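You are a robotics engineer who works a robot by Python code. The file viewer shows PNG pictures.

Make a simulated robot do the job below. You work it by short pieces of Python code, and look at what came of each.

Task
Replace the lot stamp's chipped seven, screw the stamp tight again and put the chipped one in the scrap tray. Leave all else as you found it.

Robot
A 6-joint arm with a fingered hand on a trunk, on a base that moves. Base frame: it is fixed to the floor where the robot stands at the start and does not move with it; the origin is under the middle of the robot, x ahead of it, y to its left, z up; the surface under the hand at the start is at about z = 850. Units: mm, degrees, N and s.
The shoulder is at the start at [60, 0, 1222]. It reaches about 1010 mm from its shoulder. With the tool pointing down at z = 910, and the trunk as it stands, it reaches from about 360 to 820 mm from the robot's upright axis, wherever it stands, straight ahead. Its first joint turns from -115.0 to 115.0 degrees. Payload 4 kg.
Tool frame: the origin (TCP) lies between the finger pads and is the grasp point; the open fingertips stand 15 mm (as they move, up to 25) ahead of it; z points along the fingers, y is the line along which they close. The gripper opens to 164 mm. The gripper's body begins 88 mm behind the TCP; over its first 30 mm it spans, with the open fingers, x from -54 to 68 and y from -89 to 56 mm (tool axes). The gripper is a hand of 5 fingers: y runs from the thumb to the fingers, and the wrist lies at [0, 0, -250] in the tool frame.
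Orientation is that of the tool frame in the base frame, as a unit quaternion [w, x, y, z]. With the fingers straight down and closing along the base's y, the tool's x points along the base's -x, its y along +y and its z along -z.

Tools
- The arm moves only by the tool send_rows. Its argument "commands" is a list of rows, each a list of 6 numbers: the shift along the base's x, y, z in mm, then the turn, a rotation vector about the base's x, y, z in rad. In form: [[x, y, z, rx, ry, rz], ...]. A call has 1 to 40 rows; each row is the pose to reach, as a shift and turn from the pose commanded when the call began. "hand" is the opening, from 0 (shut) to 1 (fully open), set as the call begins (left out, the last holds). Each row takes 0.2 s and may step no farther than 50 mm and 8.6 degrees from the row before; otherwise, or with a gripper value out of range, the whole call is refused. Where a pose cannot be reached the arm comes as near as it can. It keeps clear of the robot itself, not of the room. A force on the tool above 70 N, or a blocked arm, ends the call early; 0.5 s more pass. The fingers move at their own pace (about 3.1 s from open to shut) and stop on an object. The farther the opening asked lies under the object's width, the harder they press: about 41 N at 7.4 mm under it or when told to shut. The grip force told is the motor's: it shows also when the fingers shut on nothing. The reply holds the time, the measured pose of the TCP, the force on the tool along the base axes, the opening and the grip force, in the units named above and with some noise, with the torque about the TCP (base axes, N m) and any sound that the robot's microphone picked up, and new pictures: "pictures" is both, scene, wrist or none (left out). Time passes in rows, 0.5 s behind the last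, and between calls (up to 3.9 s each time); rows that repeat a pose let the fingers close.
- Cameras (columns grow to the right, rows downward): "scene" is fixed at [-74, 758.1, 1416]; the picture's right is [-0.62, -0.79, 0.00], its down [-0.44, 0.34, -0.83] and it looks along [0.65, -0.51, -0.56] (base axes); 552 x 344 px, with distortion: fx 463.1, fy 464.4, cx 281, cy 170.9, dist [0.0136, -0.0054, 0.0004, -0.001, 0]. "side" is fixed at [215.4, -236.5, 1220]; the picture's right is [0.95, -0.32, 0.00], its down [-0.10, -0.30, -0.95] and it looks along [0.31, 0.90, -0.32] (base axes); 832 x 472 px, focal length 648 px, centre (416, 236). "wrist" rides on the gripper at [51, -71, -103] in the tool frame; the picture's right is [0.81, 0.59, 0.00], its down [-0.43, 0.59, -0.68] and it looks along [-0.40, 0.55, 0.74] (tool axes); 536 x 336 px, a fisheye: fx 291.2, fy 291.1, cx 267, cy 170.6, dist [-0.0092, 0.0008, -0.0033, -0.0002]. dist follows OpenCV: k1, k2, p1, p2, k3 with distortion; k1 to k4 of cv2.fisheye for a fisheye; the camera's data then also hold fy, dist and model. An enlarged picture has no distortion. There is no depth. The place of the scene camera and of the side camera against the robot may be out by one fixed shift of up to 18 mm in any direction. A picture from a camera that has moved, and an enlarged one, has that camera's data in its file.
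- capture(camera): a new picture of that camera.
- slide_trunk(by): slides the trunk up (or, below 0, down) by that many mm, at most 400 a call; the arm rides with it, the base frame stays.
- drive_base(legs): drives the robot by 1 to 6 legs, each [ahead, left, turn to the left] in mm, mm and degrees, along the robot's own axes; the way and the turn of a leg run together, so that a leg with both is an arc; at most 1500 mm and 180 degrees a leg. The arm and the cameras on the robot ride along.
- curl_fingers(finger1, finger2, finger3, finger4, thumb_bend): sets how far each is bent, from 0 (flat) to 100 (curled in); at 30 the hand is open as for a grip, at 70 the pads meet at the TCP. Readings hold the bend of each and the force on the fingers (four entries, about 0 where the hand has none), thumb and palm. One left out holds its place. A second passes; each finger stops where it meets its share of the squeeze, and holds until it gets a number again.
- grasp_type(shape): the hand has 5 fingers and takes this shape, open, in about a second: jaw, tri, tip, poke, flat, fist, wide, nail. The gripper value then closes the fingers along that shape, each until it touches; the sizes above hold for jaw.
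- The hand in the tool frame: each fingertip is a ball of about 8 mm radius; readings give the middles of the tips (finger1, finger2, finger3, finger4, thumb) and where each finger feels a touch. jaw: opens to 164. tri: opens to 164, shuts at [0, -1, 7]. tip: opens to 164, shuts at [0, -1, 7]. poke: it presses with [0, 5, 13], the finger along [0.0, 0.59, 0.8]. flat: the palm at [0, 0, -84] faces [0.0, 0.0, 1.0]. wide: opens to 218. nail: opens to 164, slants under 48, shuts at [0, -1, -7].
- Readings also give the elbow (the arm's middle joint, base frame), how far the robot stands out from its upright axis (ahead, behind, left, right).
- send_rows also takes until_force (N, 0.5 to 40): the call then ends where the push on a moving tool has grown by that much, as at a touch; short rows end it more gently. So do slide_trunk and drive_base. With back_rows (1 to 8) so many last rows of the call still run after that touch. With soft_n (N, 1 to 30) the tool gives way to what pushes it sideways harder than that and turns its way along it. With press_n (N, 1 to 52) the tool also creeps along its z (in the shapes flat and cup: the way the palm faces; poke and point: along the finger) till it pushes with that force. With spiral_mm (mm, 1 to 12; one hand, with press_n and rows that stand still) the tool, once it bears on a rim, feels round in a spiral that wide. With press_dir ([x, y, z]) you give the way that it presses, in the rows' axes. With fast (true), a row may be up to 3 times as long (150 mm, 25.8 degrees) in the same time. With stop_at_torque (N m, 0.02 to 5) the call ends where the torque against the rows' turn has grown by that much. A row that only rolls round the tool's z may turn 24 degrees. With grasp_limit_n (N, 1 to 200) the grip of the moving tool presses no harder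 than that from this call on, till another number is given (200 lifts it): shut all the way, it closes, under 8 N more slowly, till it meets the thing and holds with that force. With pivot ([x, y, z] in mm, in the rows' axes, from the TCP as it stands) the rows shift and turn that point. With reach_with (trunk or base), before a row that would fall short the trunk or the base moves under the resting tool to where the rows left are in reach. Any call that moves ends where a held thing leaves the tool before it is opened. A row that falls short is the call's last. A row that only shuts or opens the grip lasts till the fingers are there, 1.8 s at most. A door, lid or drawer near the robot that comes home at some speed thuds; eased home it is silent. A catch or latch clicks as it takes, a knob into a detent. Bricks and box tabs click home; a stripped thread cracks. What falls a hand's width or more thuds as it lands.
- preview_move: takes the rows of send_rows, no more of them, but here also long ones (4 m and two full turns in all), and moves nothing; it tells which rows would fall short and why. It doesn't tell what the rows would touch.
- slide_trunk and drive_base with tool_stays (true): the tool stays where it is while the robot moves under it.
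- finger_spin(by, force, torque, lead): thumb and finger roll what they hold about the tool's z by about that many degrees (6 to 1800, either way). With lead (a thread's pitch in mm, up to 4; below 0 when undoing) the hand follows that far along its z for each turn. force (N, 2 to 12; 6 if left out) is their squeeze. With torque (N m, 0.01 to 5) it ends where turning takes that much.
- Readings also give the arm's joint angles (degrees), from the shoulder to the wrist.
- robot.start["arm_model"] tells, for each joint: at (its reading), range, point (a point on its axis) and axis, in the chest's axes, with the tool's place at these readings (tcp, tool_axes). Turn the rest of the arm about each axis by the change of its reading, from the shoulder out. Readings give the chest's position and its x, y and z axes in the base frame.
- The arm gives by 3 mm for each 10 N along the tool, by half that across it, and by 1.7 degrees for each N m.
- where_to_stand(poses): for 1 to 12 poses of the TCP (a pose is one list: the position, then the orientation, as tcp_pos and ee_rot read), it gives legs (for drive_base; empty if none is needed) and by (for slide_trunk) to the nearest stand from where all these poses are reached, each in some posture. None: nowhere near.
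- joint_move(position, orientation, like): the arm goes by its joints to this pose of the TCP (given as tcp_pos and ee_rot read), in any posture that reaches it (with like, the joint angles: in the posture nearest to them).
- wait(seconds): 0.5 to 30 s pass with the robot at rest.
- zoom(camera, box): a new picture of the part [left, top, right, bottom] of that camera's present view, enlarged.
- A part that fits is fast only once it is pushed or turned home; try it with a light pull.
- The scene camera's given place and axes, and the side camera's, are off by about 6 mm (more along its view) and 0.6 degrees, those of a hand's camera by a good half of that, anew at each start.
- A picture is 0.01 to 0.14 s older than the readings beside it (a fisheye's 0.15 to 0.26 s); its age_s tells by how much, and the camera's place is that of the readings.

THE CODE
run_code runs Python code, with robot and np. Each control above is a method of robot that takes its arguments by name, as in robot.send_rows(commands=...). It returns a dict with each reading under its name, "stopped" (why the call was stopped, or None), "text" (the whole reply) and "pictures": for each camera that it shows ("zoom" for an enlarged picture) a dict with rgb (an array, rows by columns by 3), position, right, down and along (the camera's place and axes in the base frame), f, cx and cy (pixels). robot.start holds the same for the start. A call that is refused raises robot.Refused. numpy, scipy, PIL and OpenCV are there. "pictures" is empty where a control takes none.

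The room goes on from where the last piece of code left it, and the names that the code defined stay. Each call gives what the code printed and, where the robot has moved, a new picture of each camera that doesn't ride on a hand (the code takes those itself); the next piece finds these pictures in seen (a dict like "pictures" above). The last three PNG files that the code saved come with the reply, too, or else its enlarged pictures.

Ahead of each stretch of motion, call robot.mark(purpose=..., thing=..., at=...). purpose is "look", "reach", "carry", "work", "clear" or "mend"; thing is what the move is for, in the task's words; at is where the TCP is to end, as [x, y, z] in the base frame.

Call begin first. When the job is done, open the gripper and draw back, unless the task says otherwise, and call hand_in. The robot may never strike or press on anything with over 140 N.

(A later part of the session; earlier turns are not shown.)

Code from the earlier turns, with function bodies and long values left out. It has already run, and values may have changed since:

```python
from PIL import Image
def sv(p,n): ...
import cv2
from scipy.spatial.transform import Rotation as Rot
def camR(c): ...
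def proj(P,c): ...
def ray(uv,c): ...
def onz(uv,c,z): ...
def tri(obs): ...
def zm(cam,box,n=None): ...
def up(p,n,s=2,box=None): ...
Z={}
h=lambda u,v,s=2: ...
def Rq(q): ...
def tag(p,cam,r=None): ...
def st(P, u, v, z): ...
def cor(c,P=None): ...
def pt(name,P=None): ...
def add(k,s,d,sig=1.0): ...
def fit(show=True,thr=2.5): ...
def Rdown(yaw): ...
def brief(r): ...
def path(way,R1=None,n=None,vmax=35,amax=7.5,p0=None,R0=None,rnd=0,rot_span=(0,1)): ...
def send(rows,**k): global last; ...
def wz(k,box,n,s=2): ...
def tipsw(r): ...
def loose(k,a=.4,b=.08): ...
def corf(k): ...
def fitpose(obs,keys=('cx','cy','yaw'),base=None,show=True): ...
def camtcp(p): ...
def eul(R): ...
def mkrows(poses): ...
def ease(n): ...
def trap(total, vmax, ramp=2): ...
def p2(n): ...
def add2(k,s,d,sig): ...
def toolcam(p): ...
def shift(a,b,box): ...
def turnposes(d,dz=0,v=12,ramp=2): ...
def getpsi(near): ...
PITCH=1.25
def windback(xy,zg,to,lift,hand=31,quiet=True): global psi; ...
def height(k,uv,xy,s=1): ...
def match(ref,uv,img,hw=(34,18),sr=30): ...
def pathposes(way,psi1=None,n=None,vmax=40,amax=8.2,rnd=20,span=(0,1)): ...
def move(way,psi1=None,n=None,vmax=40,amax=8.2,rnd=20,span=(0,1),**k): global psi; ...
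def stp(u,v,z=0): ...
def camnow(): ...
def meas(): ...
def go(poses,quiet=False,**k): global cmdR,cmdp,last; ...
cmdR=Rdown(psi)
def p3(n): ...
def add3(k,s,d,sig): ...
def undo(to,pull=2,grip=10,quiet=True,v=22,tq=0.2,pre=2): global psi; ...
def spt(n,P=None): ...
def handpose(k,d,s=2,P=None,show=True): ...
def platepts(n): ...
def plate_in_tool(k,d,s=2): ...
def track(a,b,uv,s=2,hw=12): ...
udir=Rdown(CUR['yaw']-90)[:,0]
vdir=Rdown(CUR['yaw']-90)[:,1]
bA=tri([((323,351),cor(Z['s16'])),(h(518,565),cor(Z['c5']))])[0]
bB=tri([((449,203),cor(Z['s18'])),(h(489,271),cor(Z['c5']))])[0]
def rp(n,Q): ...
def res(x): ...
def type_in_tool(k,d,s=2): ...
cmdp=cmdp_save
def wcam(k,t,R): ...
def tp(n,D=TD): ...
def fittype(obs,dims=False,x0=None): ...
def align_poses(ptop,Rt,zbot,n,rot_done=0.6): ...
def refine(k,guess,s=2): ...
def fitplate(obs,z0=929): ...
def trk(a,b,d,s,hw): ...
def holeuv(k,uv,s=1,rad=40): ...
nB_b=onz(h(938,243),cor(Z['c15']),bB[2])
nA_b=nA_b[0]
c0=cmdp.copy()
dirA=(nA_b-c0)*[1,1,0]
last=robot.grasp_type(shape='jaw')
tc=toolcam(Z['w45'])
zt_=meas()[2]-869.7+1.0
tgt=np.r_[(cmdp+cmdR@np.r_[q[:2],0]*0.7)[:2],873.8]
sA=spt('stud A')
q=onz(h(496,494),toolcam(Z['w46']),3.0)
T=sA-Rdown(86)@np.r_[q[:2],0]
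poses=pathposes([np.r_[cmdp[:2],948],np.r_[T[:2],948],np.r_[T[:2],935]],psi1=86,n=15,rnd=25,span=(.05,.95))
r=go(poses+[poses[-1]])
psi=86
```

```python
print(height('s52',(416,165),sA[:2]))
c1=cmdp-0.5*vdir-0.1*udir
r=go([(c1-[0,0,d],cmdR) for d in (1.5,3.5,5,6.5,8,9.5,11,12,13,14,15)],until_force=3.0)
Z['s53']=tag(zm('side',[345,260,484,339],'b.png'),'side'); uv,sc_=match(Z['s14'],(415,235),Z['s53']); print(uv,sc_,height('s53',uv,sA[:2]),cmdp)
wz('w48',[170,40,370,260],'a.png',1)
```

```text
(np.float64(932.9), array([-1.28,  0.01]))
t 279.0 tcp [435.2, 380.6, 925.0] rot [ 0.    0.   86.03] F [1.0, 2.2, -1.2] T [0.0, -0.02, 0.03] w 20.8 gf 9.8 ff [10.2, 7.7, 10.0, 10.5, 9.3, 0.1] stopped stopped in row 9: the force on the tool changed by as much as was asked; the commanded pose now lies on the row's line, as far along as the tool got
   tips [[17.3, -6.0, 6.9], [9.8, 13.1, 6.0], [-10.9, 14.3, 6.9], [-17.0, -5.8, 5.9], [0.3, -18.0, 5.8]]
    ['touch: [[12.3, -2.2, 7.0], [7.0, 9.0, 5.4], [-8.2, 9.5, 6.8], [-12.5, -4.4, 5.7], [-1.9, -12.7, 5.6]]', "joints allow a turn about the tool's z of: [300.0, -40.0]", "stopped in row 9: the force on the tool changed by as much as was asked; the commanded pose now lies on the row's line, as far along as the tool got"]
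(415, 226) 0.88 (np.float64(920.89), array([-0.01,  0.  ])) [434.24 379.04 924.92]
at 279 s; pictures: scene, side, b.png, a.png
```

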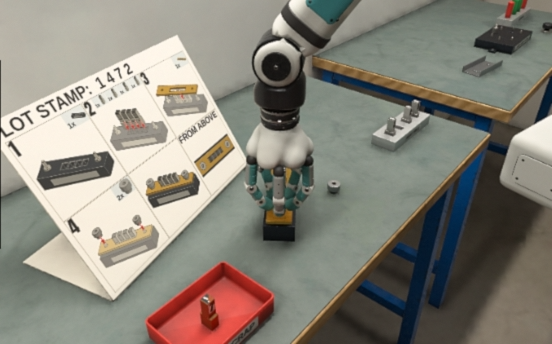

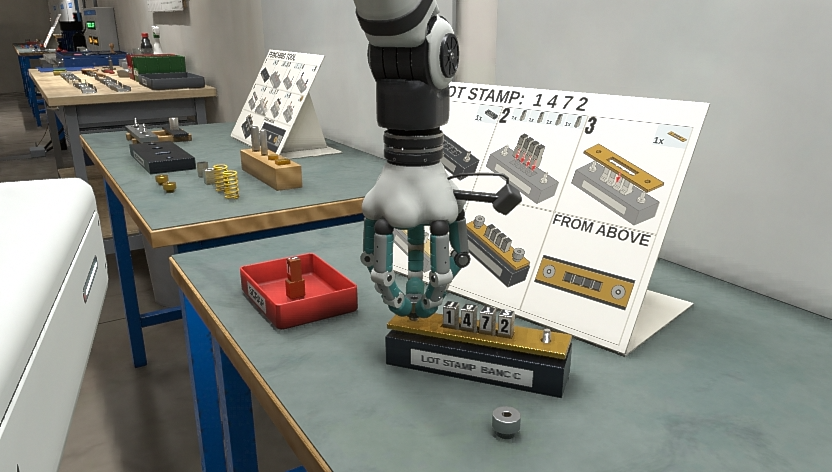

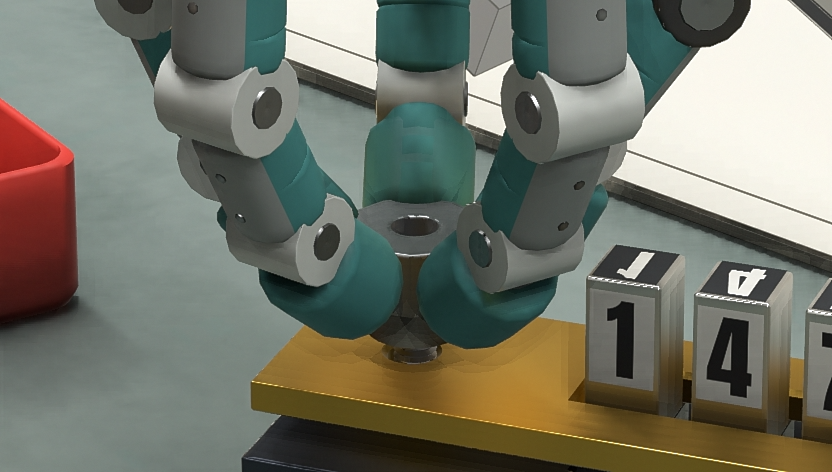

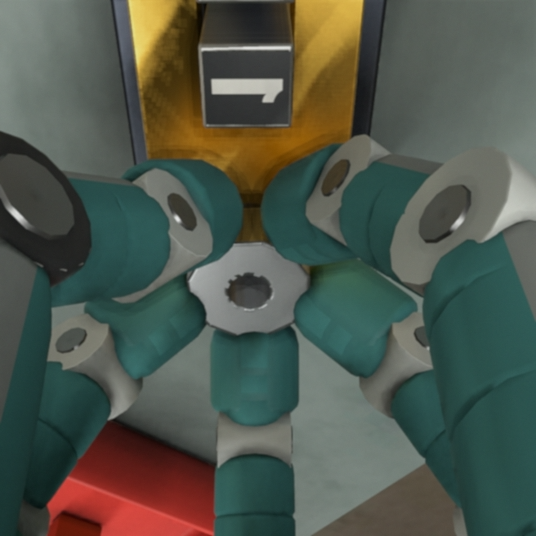

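```python
def doup(to,xy,z1,grip=10,v=22,tq=0.12,pre=2,quiet=True):
    global psi
    d=to-psi; c0=cmdp.copy(); e=np.r_[xy,z1]
    poses=[(c0,Rdown(psi))]*pre+[(c0+(e-c0)*s,Rdown(psi+d*s)) for s in trap(d,v,1.5)]
    p0=psi; r=go(poses,quiet=quiet,hand=0,grasp_limit_n=grip,stop_at_torque=tq)
    if not r['stopped']: psi=to
    else:
        j=r['joint angles']; psi=getpsi(-j[6]-89.5-j[0])
    return r
NA=np.array([435.5,380.1])
robot.mark(purpose='work',thing='screw the first nut tight',at=[float(NA[0]),float(NA[1]),920.])
r=go([(cmdp+[0.2,0.3,-1.4],Rdown(psi))],quiet=True) if False else None
zg=cmdp[2]
r=doup(-202,NA,zg-1.0-1.4,v=15,pre=0,quiet=False,tq=0.15); zg-=1.0
Z['s54']=tag(zm('side',[345,260,484,339],'b.png'),'side'); uv,sc_=match(Z['s14'],(415,235),Z['s54']); print(uv,sc_,height('s54',uv,sA[:2]),cmdp,meas())
```

```text
t 283.6 tcp [436.4, 380.0, 922.4] rot [  0.56   0.11 158.1 ] F [0.1, 0.6, 0.0] T [-0.01, -0.04, 0.05] w 21.7 gf 9.9 ff [10.9, 7.4, 9.6, 10.5, 9.6, 0.0] stopped None
   tips [[17.3, -6.0, 6.9], [9.8, 13.1, 6.0], [-9.8, 15.4, 6.9], [-17.0, -5.8, 5.9], [0.3, -18.0, 5.8]]
    ['touch: [[12.5, -2.6, 7.0], [7.0, 8.9, 6.5], [-7.4, 10.2, 7.2], [-12.6, -5.4, 5.7], [-1.4, -13.1, 6.0]]', "joints allow a turn about the tool's z of: [10.0, -330.0]"]
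(416, 231) 0.86 (np.float64(919.9), array([-0.99,  0.  ])) [435.5  380.1  922.52] [435.9  379.14 922.7 ]
at 284 s; pictures: scene, side, b.png
```

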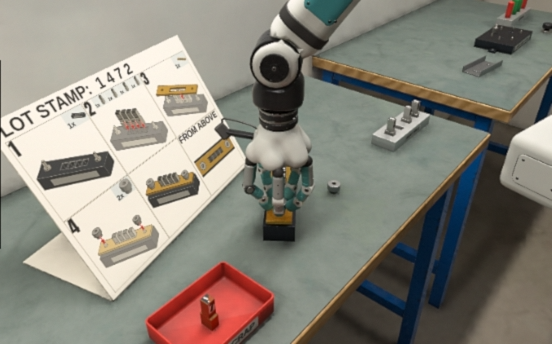

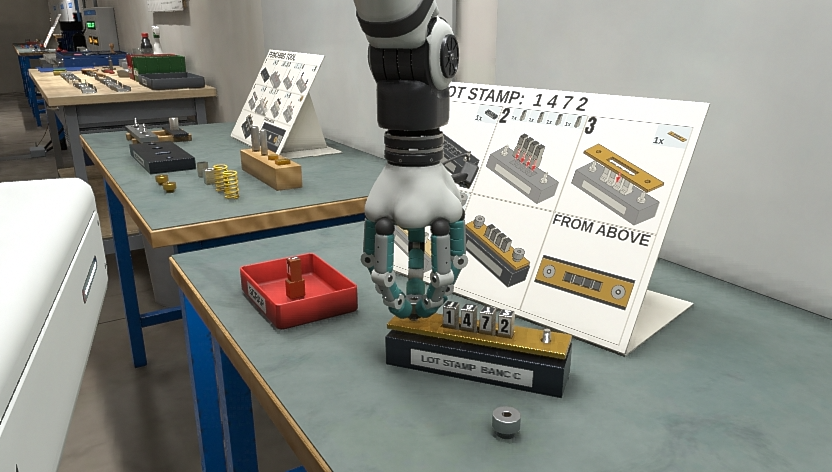

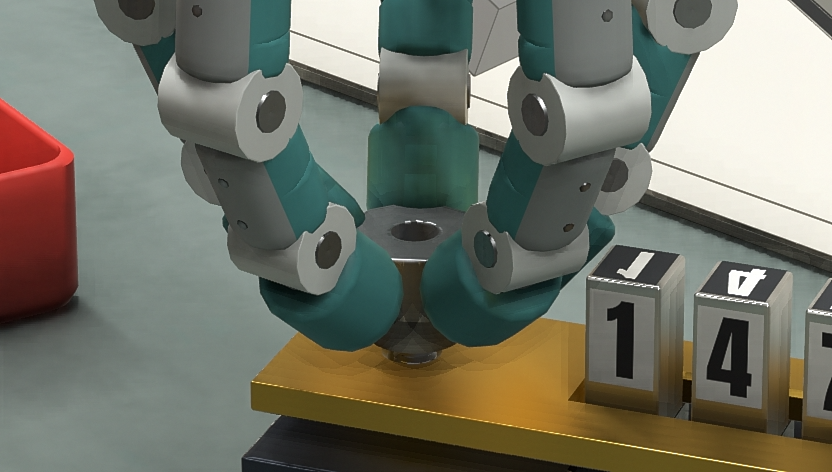

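```python
topA=919.9
for i in range(5):
    zg=topA+4.3
    r=windback(NA,zg,104,max(0,927.5-zg),hand=29); assert not r['stopped'], r['text']
    f0=r['wrist_force'],max(r['finger forces'])
    d=314; slow=topA-PITCH*d/360<916.3
    r=doup(-210,NA,zg-PITCH*d/360-0.3,v=12 if slow else 22,tq=0.12)
    topA-=PITCH*(104-psi)/360
    print(r['time'],'psi',round(psi,1),'top',round(topA,2),meas(),r['wrist_force'],r['wrist_torque'],r['stopped'],f0)
    if r['stopped']: break
Z['s55']=tag(zm('side',[345,260,484,339],'b.png'),'side')
wz('w49',[170,70,370,260],'a.png',1)
print(shift(Z['s48'],zm('side',[378,270,578,395]),[480,380,780,470]))
```

```text
291.9 psi -210 top 918.81 [435.49 380.81 921.63] [-0.3, 0.6, 0.0] [0.03, -0.01, 0.01] None ([-0.3, -0.6, -0.3], 0.5)
300.7 psi -210 top 917.72 [435.01 380.49 921.46] [-1.8, -0.8, 0.2] [0.01, -0.01, 0.05] None ([0.2, -0.3, -0.5], 0.7)
310.0 psi -210 top 916.63 [435.7  379.59 919.51] [2.3, -0.4, 0.2] [0.01, 0.03, 0.0] None ([-1.1, -0.1, 2.9], 2.5)
318.2 psi -13.8 top 916.22 [436.17 381.22 920.  ] [-2.2, 1.7, 0.8] [-0.17, -0.18, -0.07] stopped in row 14: the torque grew by the amount asked; the commanded pose is now the measured one ([-1.2, 0.3, 1.4], 2.6)
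((-0.005914433030625332, -0.005360231718384512), 0.9729848830611617)
at 318 s; pictures: scene, side, b.png, a.png
```

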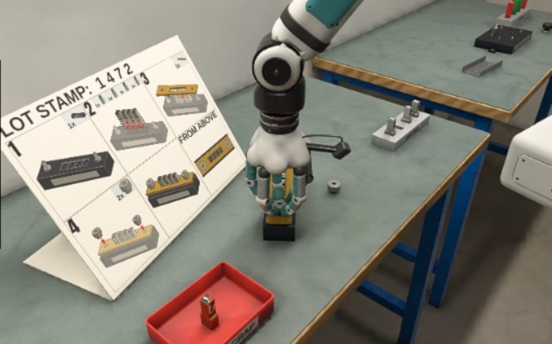

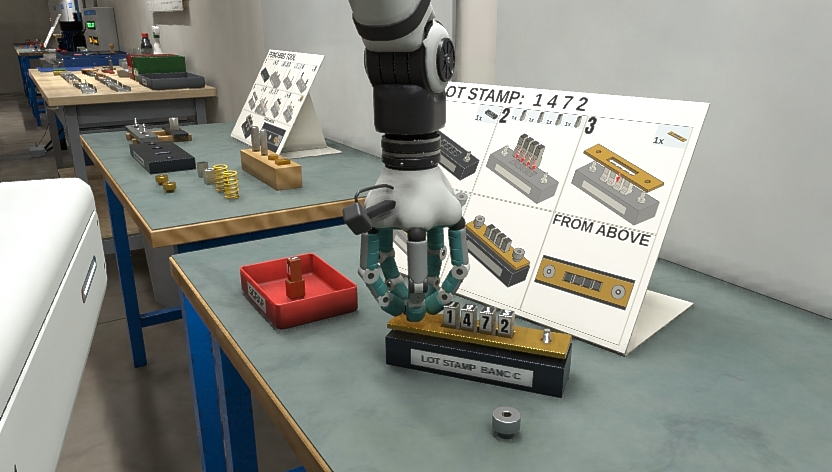

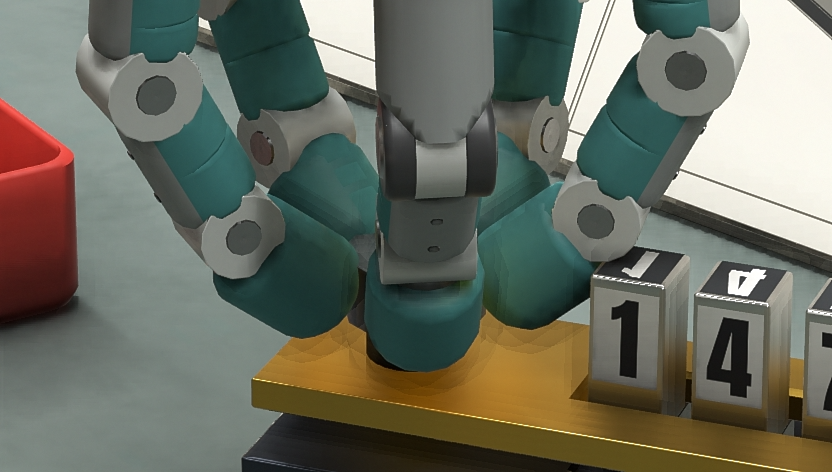

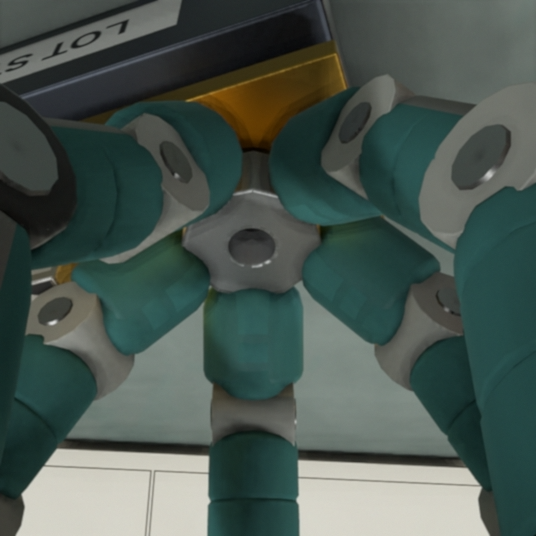

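```python
sl=Rot.from_matrix(Rdown(psi)@cmdR.T).as_rotvec(); print(np.degrees(sl))
NA=np.array([435.2,380.5]); zg=921.6
r=windback(NA,zg,86,6.5,hand=29); assert not r['stopped'], r['text']
print(meas(),r['wrist_force'],r['finger forces'])
r=doup(-202,NA,zg-0.3,v=9,tq=0.12,quiet=False)
print(psi,meas())
Z['s56']=tag(zm('side',[345,260,484,339],'b.png'),'side')
wz('w50',[170,70,370,260],'a.png',1)
```

```text
[0.42 0.64 0.  ]
[434.95 380.27 920.39] [-0.4, 0.9, 0.6] [0.0, 0.0, 0.1, 0.0, 0.1, 0.1]
t 326.5 tcp [435.2, 381.3, 920.3] rot [  0.2    0.36 -54.92] F [-0.1, 1.3, -0.7] T [-0.02, 0.01, 0.06] w 19.8 gf 10.8 ff [8.4, 10.2, 9.1, 9.8, 10.6, 0.1] stopped stopped in row 19: the torque grew by the amount asked; the commanded pose is now the measured one
   tips [[17.1, -5.6, 6.2], [10.1, 13.7, 7.2], [-11.2, 15.8, 5.9], [-17.5, -5.4, 5.8], [0.0, -17.8, 7.2]]
    ['touch: [[11.4, -1.9, 5.9], [7.2, 9.9, 7.3], [-7.9, 11.5, 5.7], [-12.5, -3.0, 6.0], [-0.8, -11.6, 7.2]]', "joints allow a turn about the tool's z of: [160.0, -180.0]", 'stopped in row 19: the torque grew by the amount asked; the commanded pose is now the measured one']
-54.92382436316751 [436.03 380.08 920.29]
at 327 s; pictures: scene, side, b.png, a.png
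```

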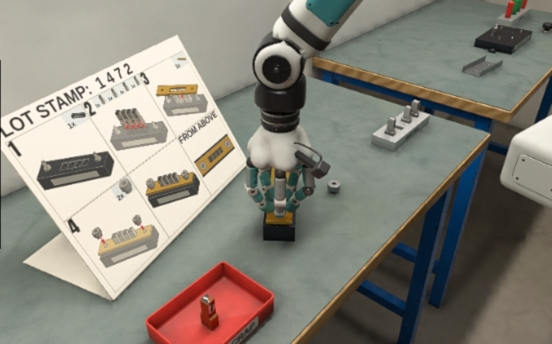

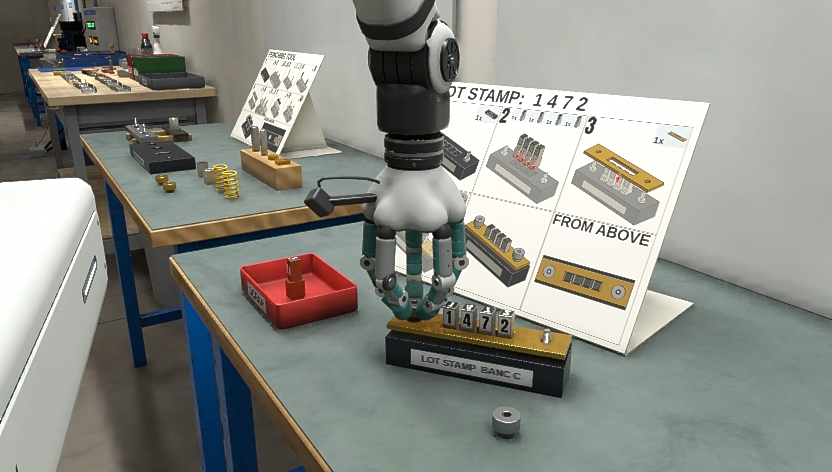

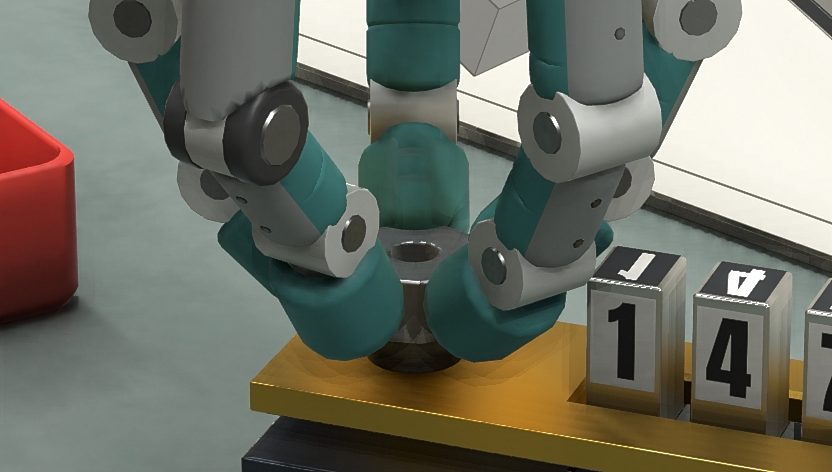

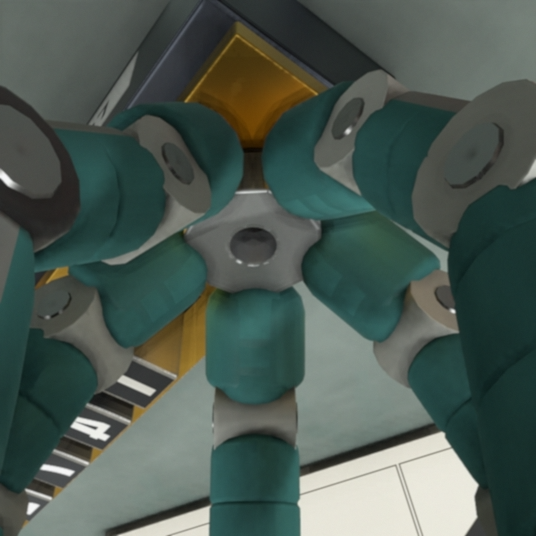

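```python
print(height('s56',(415,252),sA[:2]))
Z['sref']=tag(zm('side',[378,270,578,395]),'side')
def tighten(dmax,tq,grip,step=1.5,pre=2):
    global psi
    c0,R0=cmdp.copy(),cmdR.copy(); n=int(np.ceil(dmax/step)); p0=psi
    poses=[(c0,R0)]*pre+[(c0,Rot.from_euler('z',-dmax*(i+1)/n,degrees=True).as_matrix()@R0) for i in range(n)]
    r=go(poses,hand=0,grasp_limit_n=grip,stop_at_torque=tq); psi=getpsi(p0); print('turned',p0-psi)
    s=zm('side',[378,270,578,395]); print('stamp shift',shift(Z['sref'],s,[480,380,780,470])[0],shift(Z['sref'],s,[50,280,300,400])[0])
    return r
r=tighten(22,0.35,20)
Z['s57']=tag(zm('side',[345,260,484,339],'b.png'),'side')
wz('w51',[170,70,370,260],'a.png',1)
```

```text
(np.float64(915.73), array([ 0.11, -0.  ]))
t 330.2 tcp [435.0, 381.3, 919.9] rot [  0.41   0.03 -76.44] F [0.8, -1.1, -0.1] T [0.03, 0.01, 0.25] w 20.0 gf 19.9 ff [19.5, 19.9, 17.7, 18.4, 17.3, 0.0] stopped None
   tips [[16.1, -6.0, 6.3], [10.0, 13.5, 5.6], [-10.4, 14.2, 6.1], [-16.1, -5.0, 5.6], [-0.3, -17.3, 5.7]]
    ['touch: [[11.1, -3.0, 5.9], [7.1, 10.2, 6.1], [-7.1, 12.6, 5.0], [-12.0, -3.7, 6.4], [-1.4, -12.6, 6.3]]', "joints allow a turn about the tool's z of: [140.0, -200.0]"]
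turned 21.519172138263414
stamp shift (-0.00026479470312779085, -0.03305482751441957) (-0.011348751150677572, -0.010364976405313087)
at 330 s; pictures: scene, side, b.png, a.png
```

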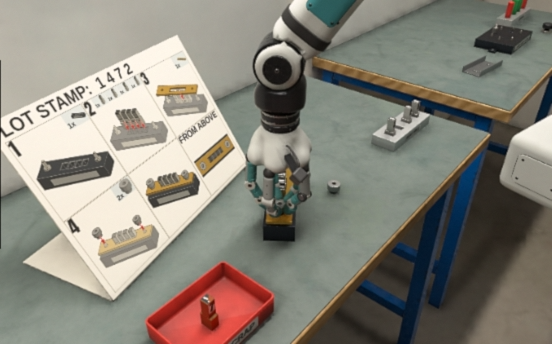

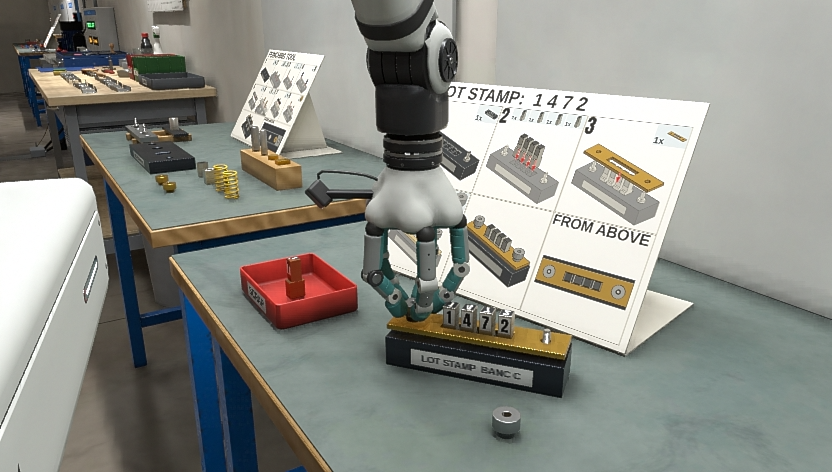

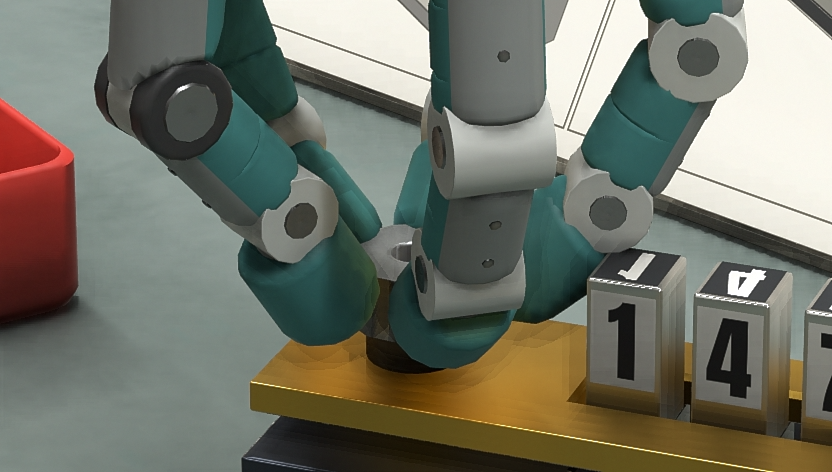

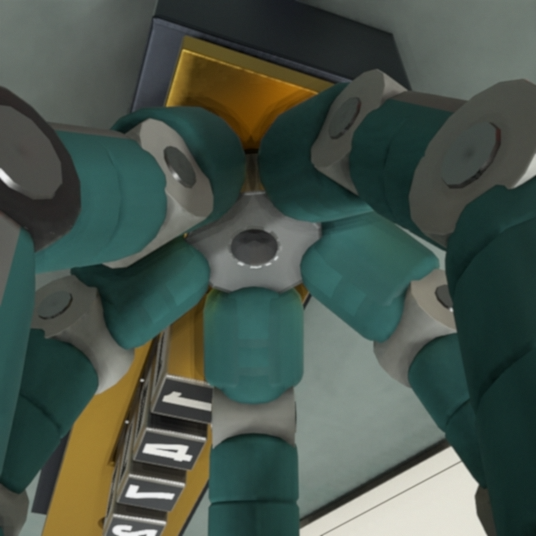

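```python
def nutview(k,zt=4.0,size=36,px=14):
    tc=toolcam(Z[k]); n=int(size*px); g=(np.arange(n)+.5)/px-size/2
    X,Y=np.meshgrid(g,g); P=np.c_[X.ravel(),Y.ravel(),np.full(X.size,zt)]
    U=proj(P,tc).astype(np.float32); return cv2.remap(Z[k]['rgb'],U[:,0].reshape(n,n),U[:,1].reshape(n,n),cv2.INTER_CUBIC)
Image.fromarray(np.hstack([nutview('w50'),nutview('w51')])).save('a.png')
```

```text
at 330 s; pictures: a.png
```

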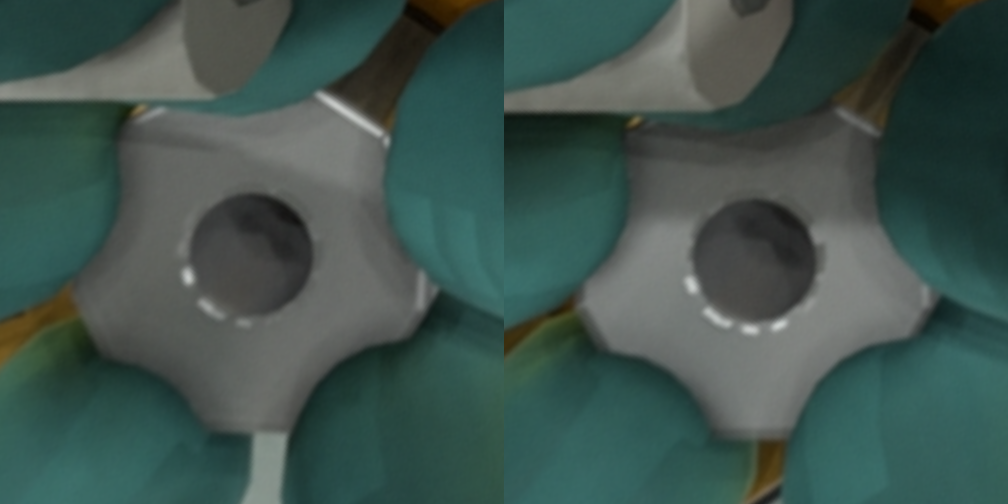

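```python
cmdp_old=cmdp.copy()
def tighten(dmax,tq,grip,step=1.5,pre=2,dz=0):
    global psi
    c0,R0=cmdp.copy(),cmdR.copy(); n=int(np.ceil(dmax/step)); p0=psi
    poses=[(c0,R0)]*pre+[(c0+[0,0,dz*min(1,3*(i+1)/n)],Rot.from_euler('z',-dmax*(i+1)/n,degrees=True).as_matrix()@R0) for i in range(n)]
    r=go(poses,hand=0,grasp_limit_n=grip,stop_at_torque=tq); psi=getpsi(p0); print('turned',p0-psi)
    s=zm('side',[378,270,578,395]); print('stamp shift',shift(Z['sref'],s,[480,380,780,470])[0],shift(Z['sref'],s,[50,280,300,400])[0])
    return r
r=tighten(36,0.25,20,step=2.5,pre=0,dz=0.5)
Z['s58']=tag(zm('side',[345,260,484,339],'b.png'),'side')
Z['w52']=tag(zm('wrist',[170,70,370,260]),'wrist',last)
Image.fromarray(np.hstack([nutview('w51'),nutview('w52')])).save('a.png')
```

```text
t 334.3 tcp [436.3, 381.2, 919.7] rot [   0.54    0.19 -112.59] F [4.6, -2.2, 0.3] T [0.05, 0.01, 0.37] w 20.0 gf 20.3 ff [19.7, 18.3, 14.5, 21.8, 23.6, 0.1] stopped None
   tips [[15.7, -1.9, 4.8], [10.3, 12.5, 6.1], [-7.7, 13.8, 5.6], [-17.4, -3.0, 6.2], [0.4, -17.5, 7.2]]
    ['touch: [[12.4, -1.2, 5.0], [7.2, 8.9, 5.9], [-5.0, 11.3, 5.6], [-13.0, -4.0, 5.9], [-0.5, -12.2, 7.0]]', "joints allow a turn about the tool's z of: [100.0, -240.0]"]
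turned 36.14419217891867
stamp shift (-0.0674387247968582, 0.0038826313932531775) (-0.02090304481779981, 0.0010238897088328258)
at 334 s; pictures: scene, side, b.png, a.png
```

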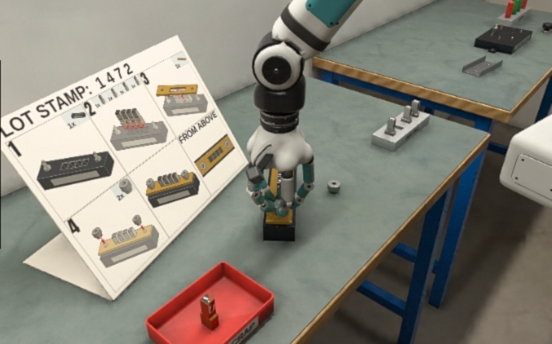

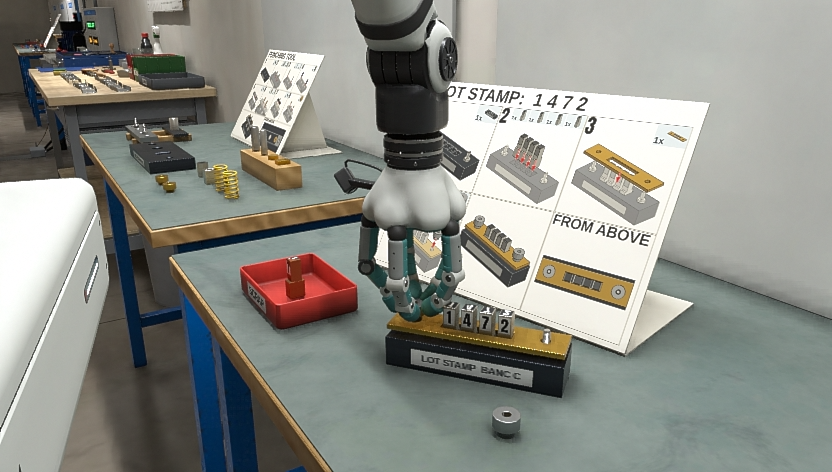

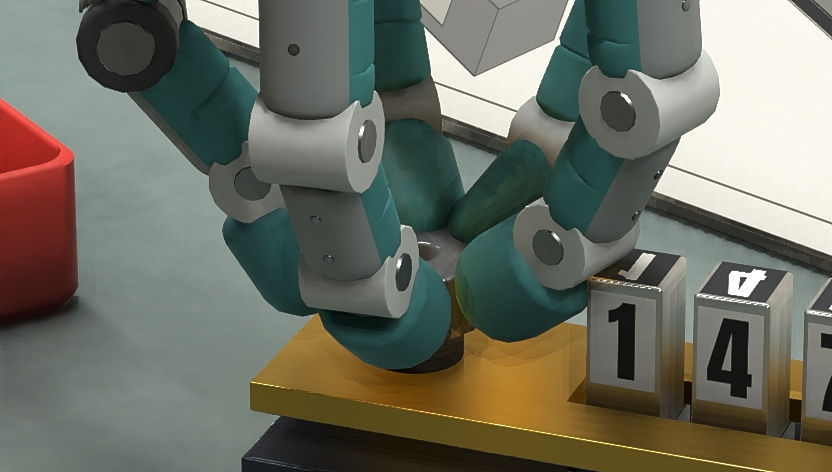

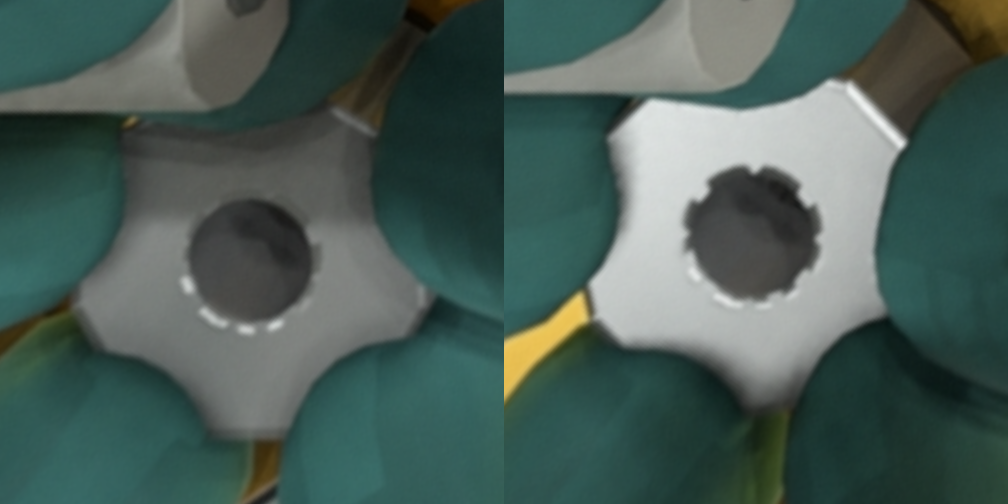

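```python
Z['w53']=tag(zm('wrist',[232,125,302,195]),'wrist',last)
Image.fromarray(np.hstack([nutview('w50',px=16),nutview('w53',px=16)])).save('a.png')
def holeprofile(k,c,rad,zt=4.0):
    tc=toolcam(Z[k]); a=np.radians(np.arange(0,360,1.)); g=cv2.cvtColor(Z[k]['rgb'],cv2.COLOR_RGB2GRAY).astype(np.float32); out=[]
    for r_ in rad:
        U=proj(np.c_[c[0]+r_*np.cos(a),c[1]+r_*np.sin(a),np.full(360,zt)],tc).astype(np.float32); out.append(cv2.remap(g,U[None,:,0].copy(),U[None,:,1].copy(),cv2.INTER_CUBIC)[0])
    return np.mean(out,0)
for k,c in(('w50',((251-252)/14,(255-252)/14)),('w51',((755-756)/14,(260-252)/14)),('w53',((752-756)/14,(234-252)/14))):
    p=holeprofile(k,c,[4.6,4.8,5.0]); F=np.fft.rfft(p-p.mean()); print(k,[(n,round(abs(F[n])/180,1),round(np.degrees(-np.angle(F[n]))/n%(360/n),1)) for n in(8,10,12,16)])
```

```text
w50 [(8, np.float32(4.5), np.float32(28.0)), (10, np.float32(8.6), np.float32(18.4)), (12, np.float32(6.9), np.float32(9.6)), (16, np.float32(3.8), np.float32(3.1))]
w51 [(8, np.float32(7.0), np.float32(23.6)), (10, np.float32(7.7), np.float32(16.3)), (12, np.float32(8.9), np.float32(8.1)), (16, np.float32(4.7), np.float32(0.7))]
w53 [(8, np.float32(15.8), np.float32(0.9)), (10, np.float32(19.0), np.float32(3.1)), (12, np.float32(16.5), np.float32(5.4)), (16, np.float32(9.9), np.float32(0.8))]
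at 334 s; pictures: a.png
```

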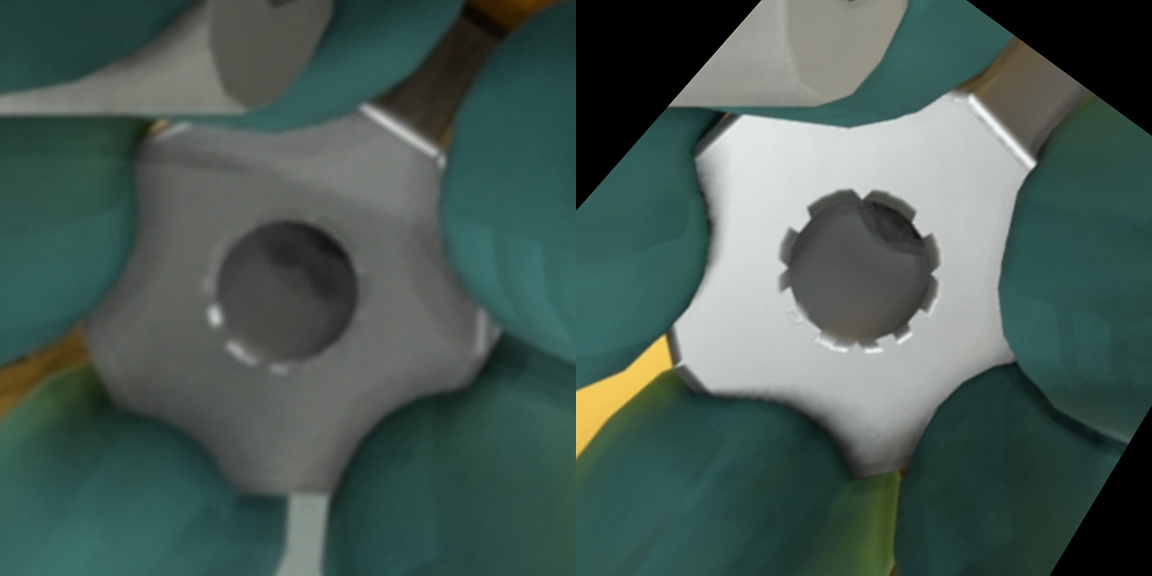

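```python
robot.mark(purpose='clear',thing='first nut',at=[float(cmdp[0]),float(cmdp[1]),945.])
c0=cmdp.copy()
r=go([(c0+[0,0,d],cmdR) for d in (0.5,3,12)],hand=31/164,quiet=True); print(r['wrist_force'],r['stopped'])
nB_b=tri([((712,259),cor(Z['s49'])),(h(938,243),cor(Z['c15']))])[0]; print(nB_b)
robot.mark(purpose='reach',thing='second nut',at=[float(nB_b[0]),float(nB_b[1]),874.])
poses=pathposes([np.r_[cmdp[:2],950],np.r_[nB_b[:2],945],np.r_[nB_b[:2],893]],psi1=0,n=13,rnd=30,span=(.05,.85))
r=go(poses+[poses[-1]],fast=True); psi=0
wz('w54',[170,40,370,240],'a.png')
Z['s59']=tag(zm('side',[365,280,465,345],'b.png'),'side')
```

```text
[-0.2, -0.7, -0.2] None
[467.83 217.78 869.4 ]
t 340.0 tcp [468.1, 217.3, 893.4] rot [-0.11 -0.   -0.11] F [-0.4, 0.0, 0.6] T [0.01, 0.03, 0.0] w 30.5 gf 0.1 ff [0.1, 0.0, 0.0, 0.1, 0.0, 0.0] stopped None
   tips [[21.3, -6.8, 6.6], [13.2, 19.5, 6.7], [-14.2, 20.0, 5.5], [-23.5, -7.4, 5.9], [-0.4, -24.0, 7.4]]
    ["joints allow a turn about the tool's z of: [230.0, -110.0]"]
at 340 s; pictures: scene, side, a.png, b.png
```

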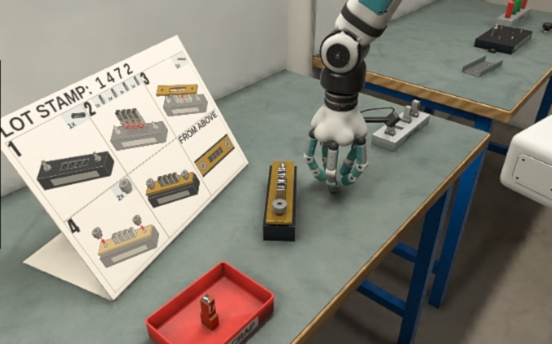

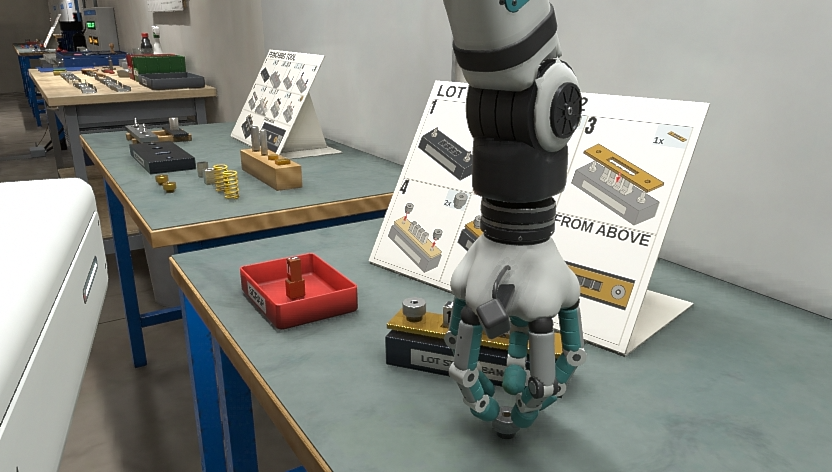

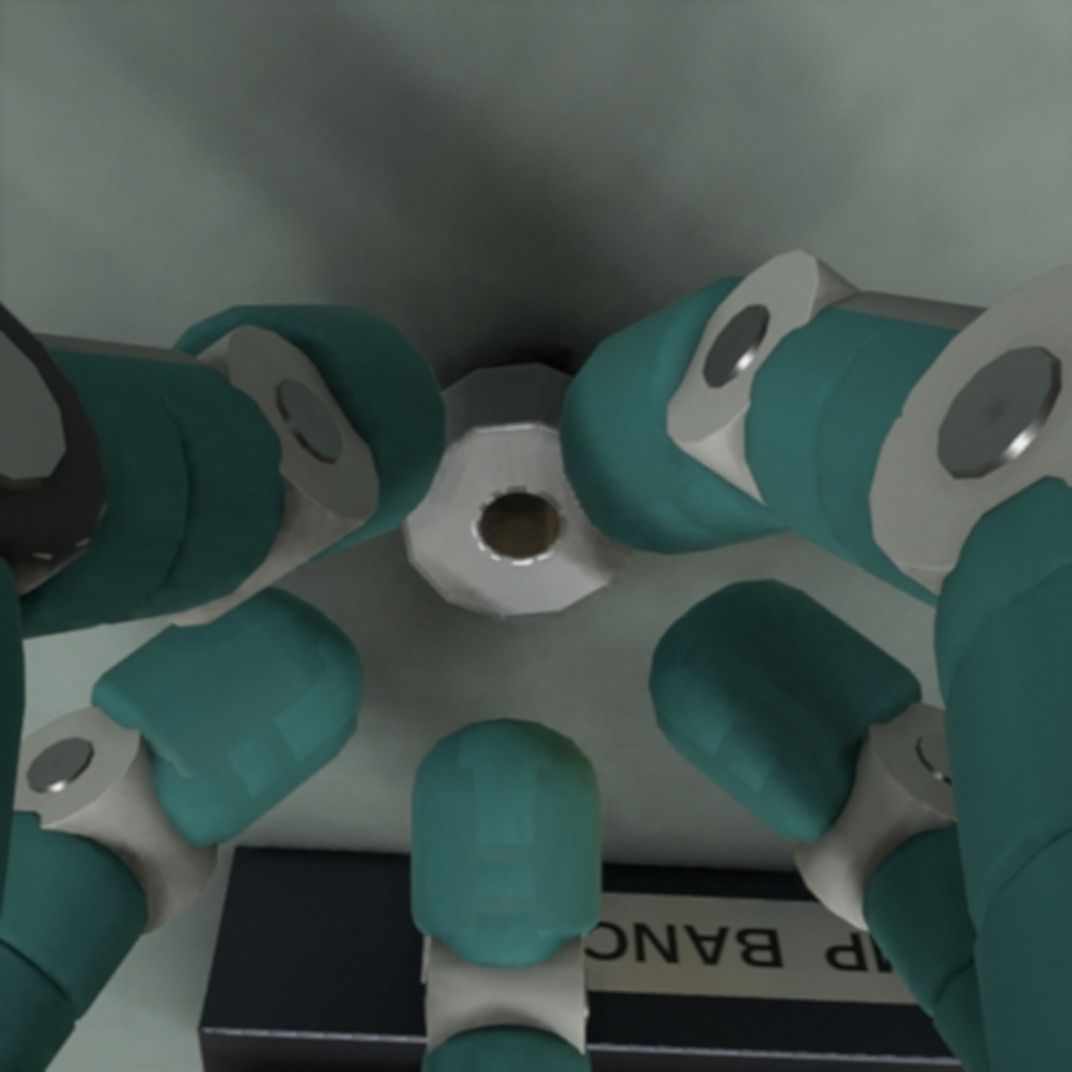

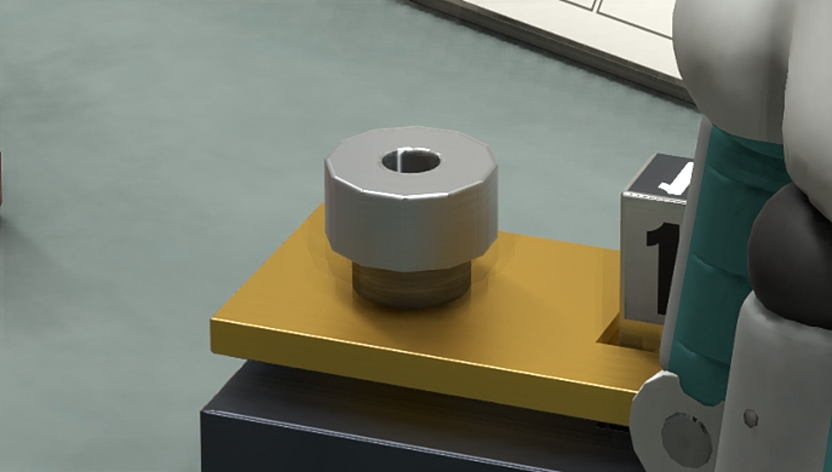

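```python
tgt=np.array([467.83-0.3,217.78+0.8,873.8])
robot.mark(purpose='reach',thing='second nut of the stamp',at=tgt.tolist())
c0=cmdp.copy()
r=go([(c0+(tgt-c0)*s,Rdown(0)) for s in ease(4)])
r=go([(tgt,Rdown(0))]*3,hand=0,grasp_limit_n=10)
wz('w55',[170,70,370,260],'a.png')
print(meas())
```

```text
t 341.4 tcp [465.3, 220.0, 873.9] rot [-0.11 -0.11 -0.23] F [0.1, -0.2, 0.6] T [-0.05, 0.01, -0.04] w 30.5 gf 0.0 ff [0.0, 0.1, 0.0, 0.1, 0.0, 0.0] stopped None
   tips [[21.3, -6.8, 6.6], [13.2, 19.5, 6.7], [-14.2, 20.0, 5.5], [-23.5, -7.4, 5.9], [-0.4, -24.0, 7.4]]
    ["joints allow a turn about the tool's z of: [230.0, -110.0]"]
t 343.0 tcp [465.6, 220.1, 873.7] rot [-0.11 -0.11 -0.23] F [0.1, 0.5, 0.2] T [0.0, -0.02, 0.0] w 22.6 gf 10.1 ff [8.1, 8.7, 8.3, 8.0, 8.5, 0.0] stopped None
   tips [[16.6, -6.1, 6.0], [10.2, 14.0, 5.1], [-10.9, 14.4, 4.5], [-18.1, -5.7, 5.0], [-0.3, -16.4, 5.7]]
    ['mean force: [-0.16, 0.01, 0.21]', 'touch: [[12.1, -3.6, 5.7], [7.0, 10.1, 6.0], [-6.5, 12.2, 6.3], [-12.5, -5.2, 5.6], [-1.3, -11.5, 6.0]]', "joints allow a turn about the tool's z of: [230.0, -110.0]"]
[466.41 218.41 873.71]
at 343 s; pictures: scene, side, a.png
```

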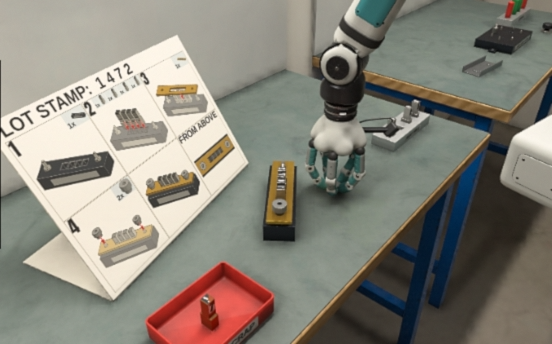

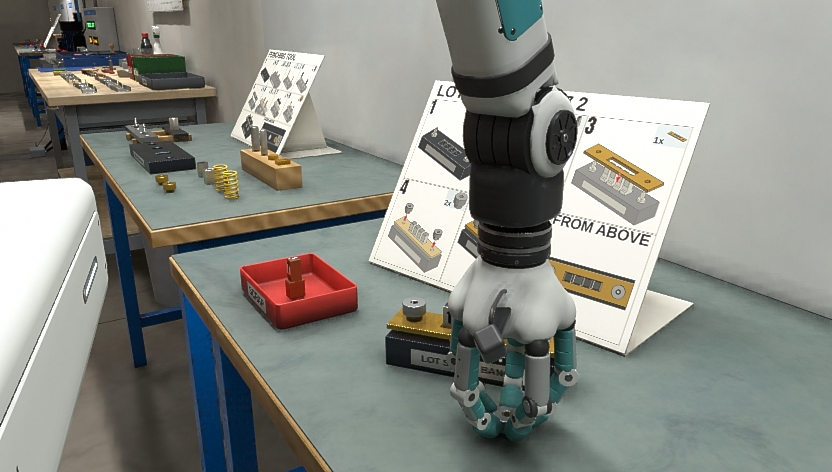

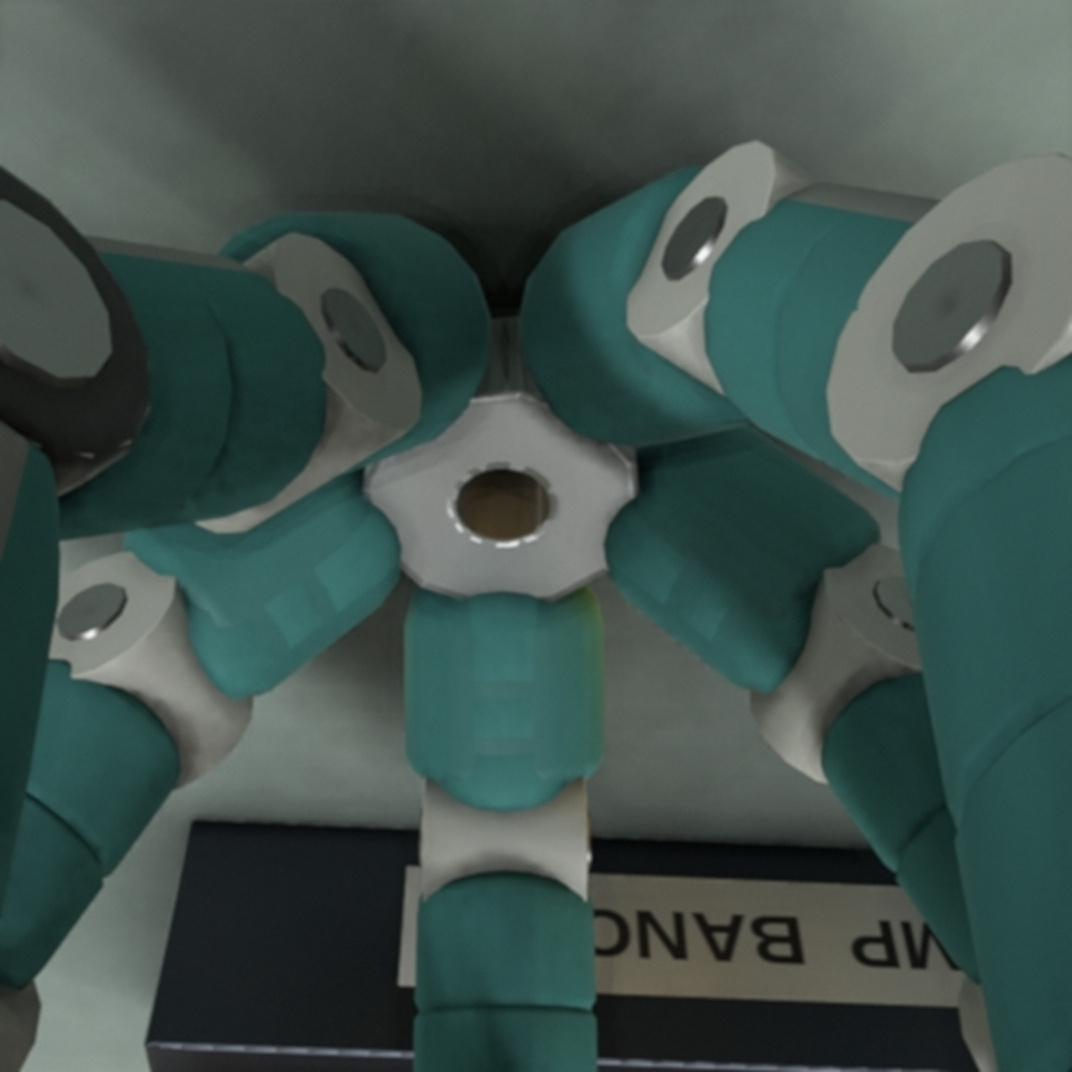

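```python
print(list(Z.keys())[-22:])
tc=toolcam(Z['w55'])
for uv in [(503,505),(511,488)]:
    for zt in (3,4.2,5.5):
        print(uv,zt,onz(h(*uv,2),tc,zt) if True else 0)
from PIL import Image
Image.fromarray(nutview('w55')).save('b.png')
```

```text
['s50', 'w46', 's51', 'w47', 's52', 'c17', 's53', 'w48', 's54', 's55', 'w49', 's56', 'w50', 'sref', 's57', 'w51', 's58', 'w52', 'w53', 'w54', 's59', 'w55']
(503, 505) 3 [-0.76  0.7   3.  ]
(503, 505) 4.2 [-1.36  1.5   4.2 ]
(503, 505) 5.5 [-2.02  2.37  5.5 ]
(511, 488) 3 [ 1.06 -0.51  3.  ]
(511, 488) 4.2 [0.48 0.28 4.2 ]
(511, 488) 5.5 [-0.15  1.13  5.5 ]
at 343 s; pictures: b.png
```

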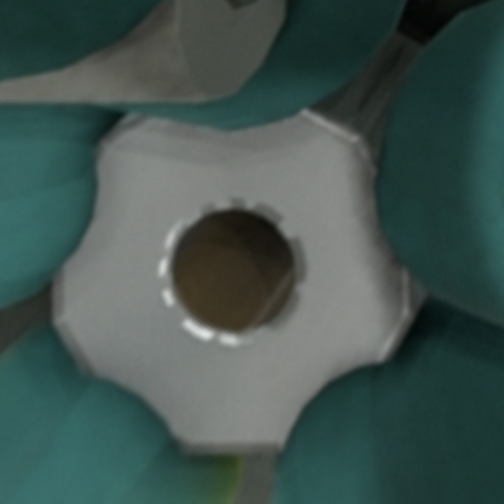

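```python
tgt=np.array([546.3,287.6,935.0])
robot.mark(purpose='carry',thing='second nut of the stamp',at=[546.3,287.6,925])
poses=pathposes([[cmdp[0],cmdp[1],946],[546.3,287.6,948],tgt],66,n=14,rnd=30,span=(0.08,0.95))
for p,R in poses: print(np.round(p,1))
poses.append(poses[-1])
r=go(poses,hand=0,grasp_limit_n=10); psi=66
wz('w56',[170,70,370,260],'a.png')
Z['s60']=tag(zm('side',[480,280,619,359],'b.png'),'side')
print(meas())
```

```text
[467.5 218.6 876.3]
[467.5 218.6 883.5]
[467.5 218.6 894.4]
[467.5 218.6 908.4]
[468.1 219.1 924.6]
[474.3 224.5 940. ]
[487.2 235.8 946.3]
[501.1 248.  946.9]
[514.5 259.7 947.2]
[526.7 270.5 947.5]
[537.2 279.7 946.9]
[545.1 286.5 944.1]
[546.3 287.6 937.5]
[546.3 287.6 935. ]
t 346.3 tcp [546.1, 290.2, 934.6] rot [ 0.16  0.03 65.76] F [0.1, 0.3, -0.7] T [0.01, -0.01, -0.02] w 22.1 gf 10.3 ff [8.4, 8.9, 9.5, 7.8, 8.9, 0.0] stopped None
   tips [[17.0, -5.1, 5.9], [10.2, 14.0, 5.1], [-10.9, 14.4, 4.5], [-18.1, -5.7, 6.0], [-0.3, -16.4, 5.7]]
    ['touch: [[12.3, -2.9, 6.6], [7.5, 9.7, 6.0], [-7.2, 12.3, 6.4], [-11.9, -5.3, 6.8], [-1.2, -11.7, 5.7]]', "joints allow a turn about the tool's z of: [290.0, -40.0]"]
[546.33 288.79 934.79]
at 346 s; pictures: scene, side, a.png, b.png
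```

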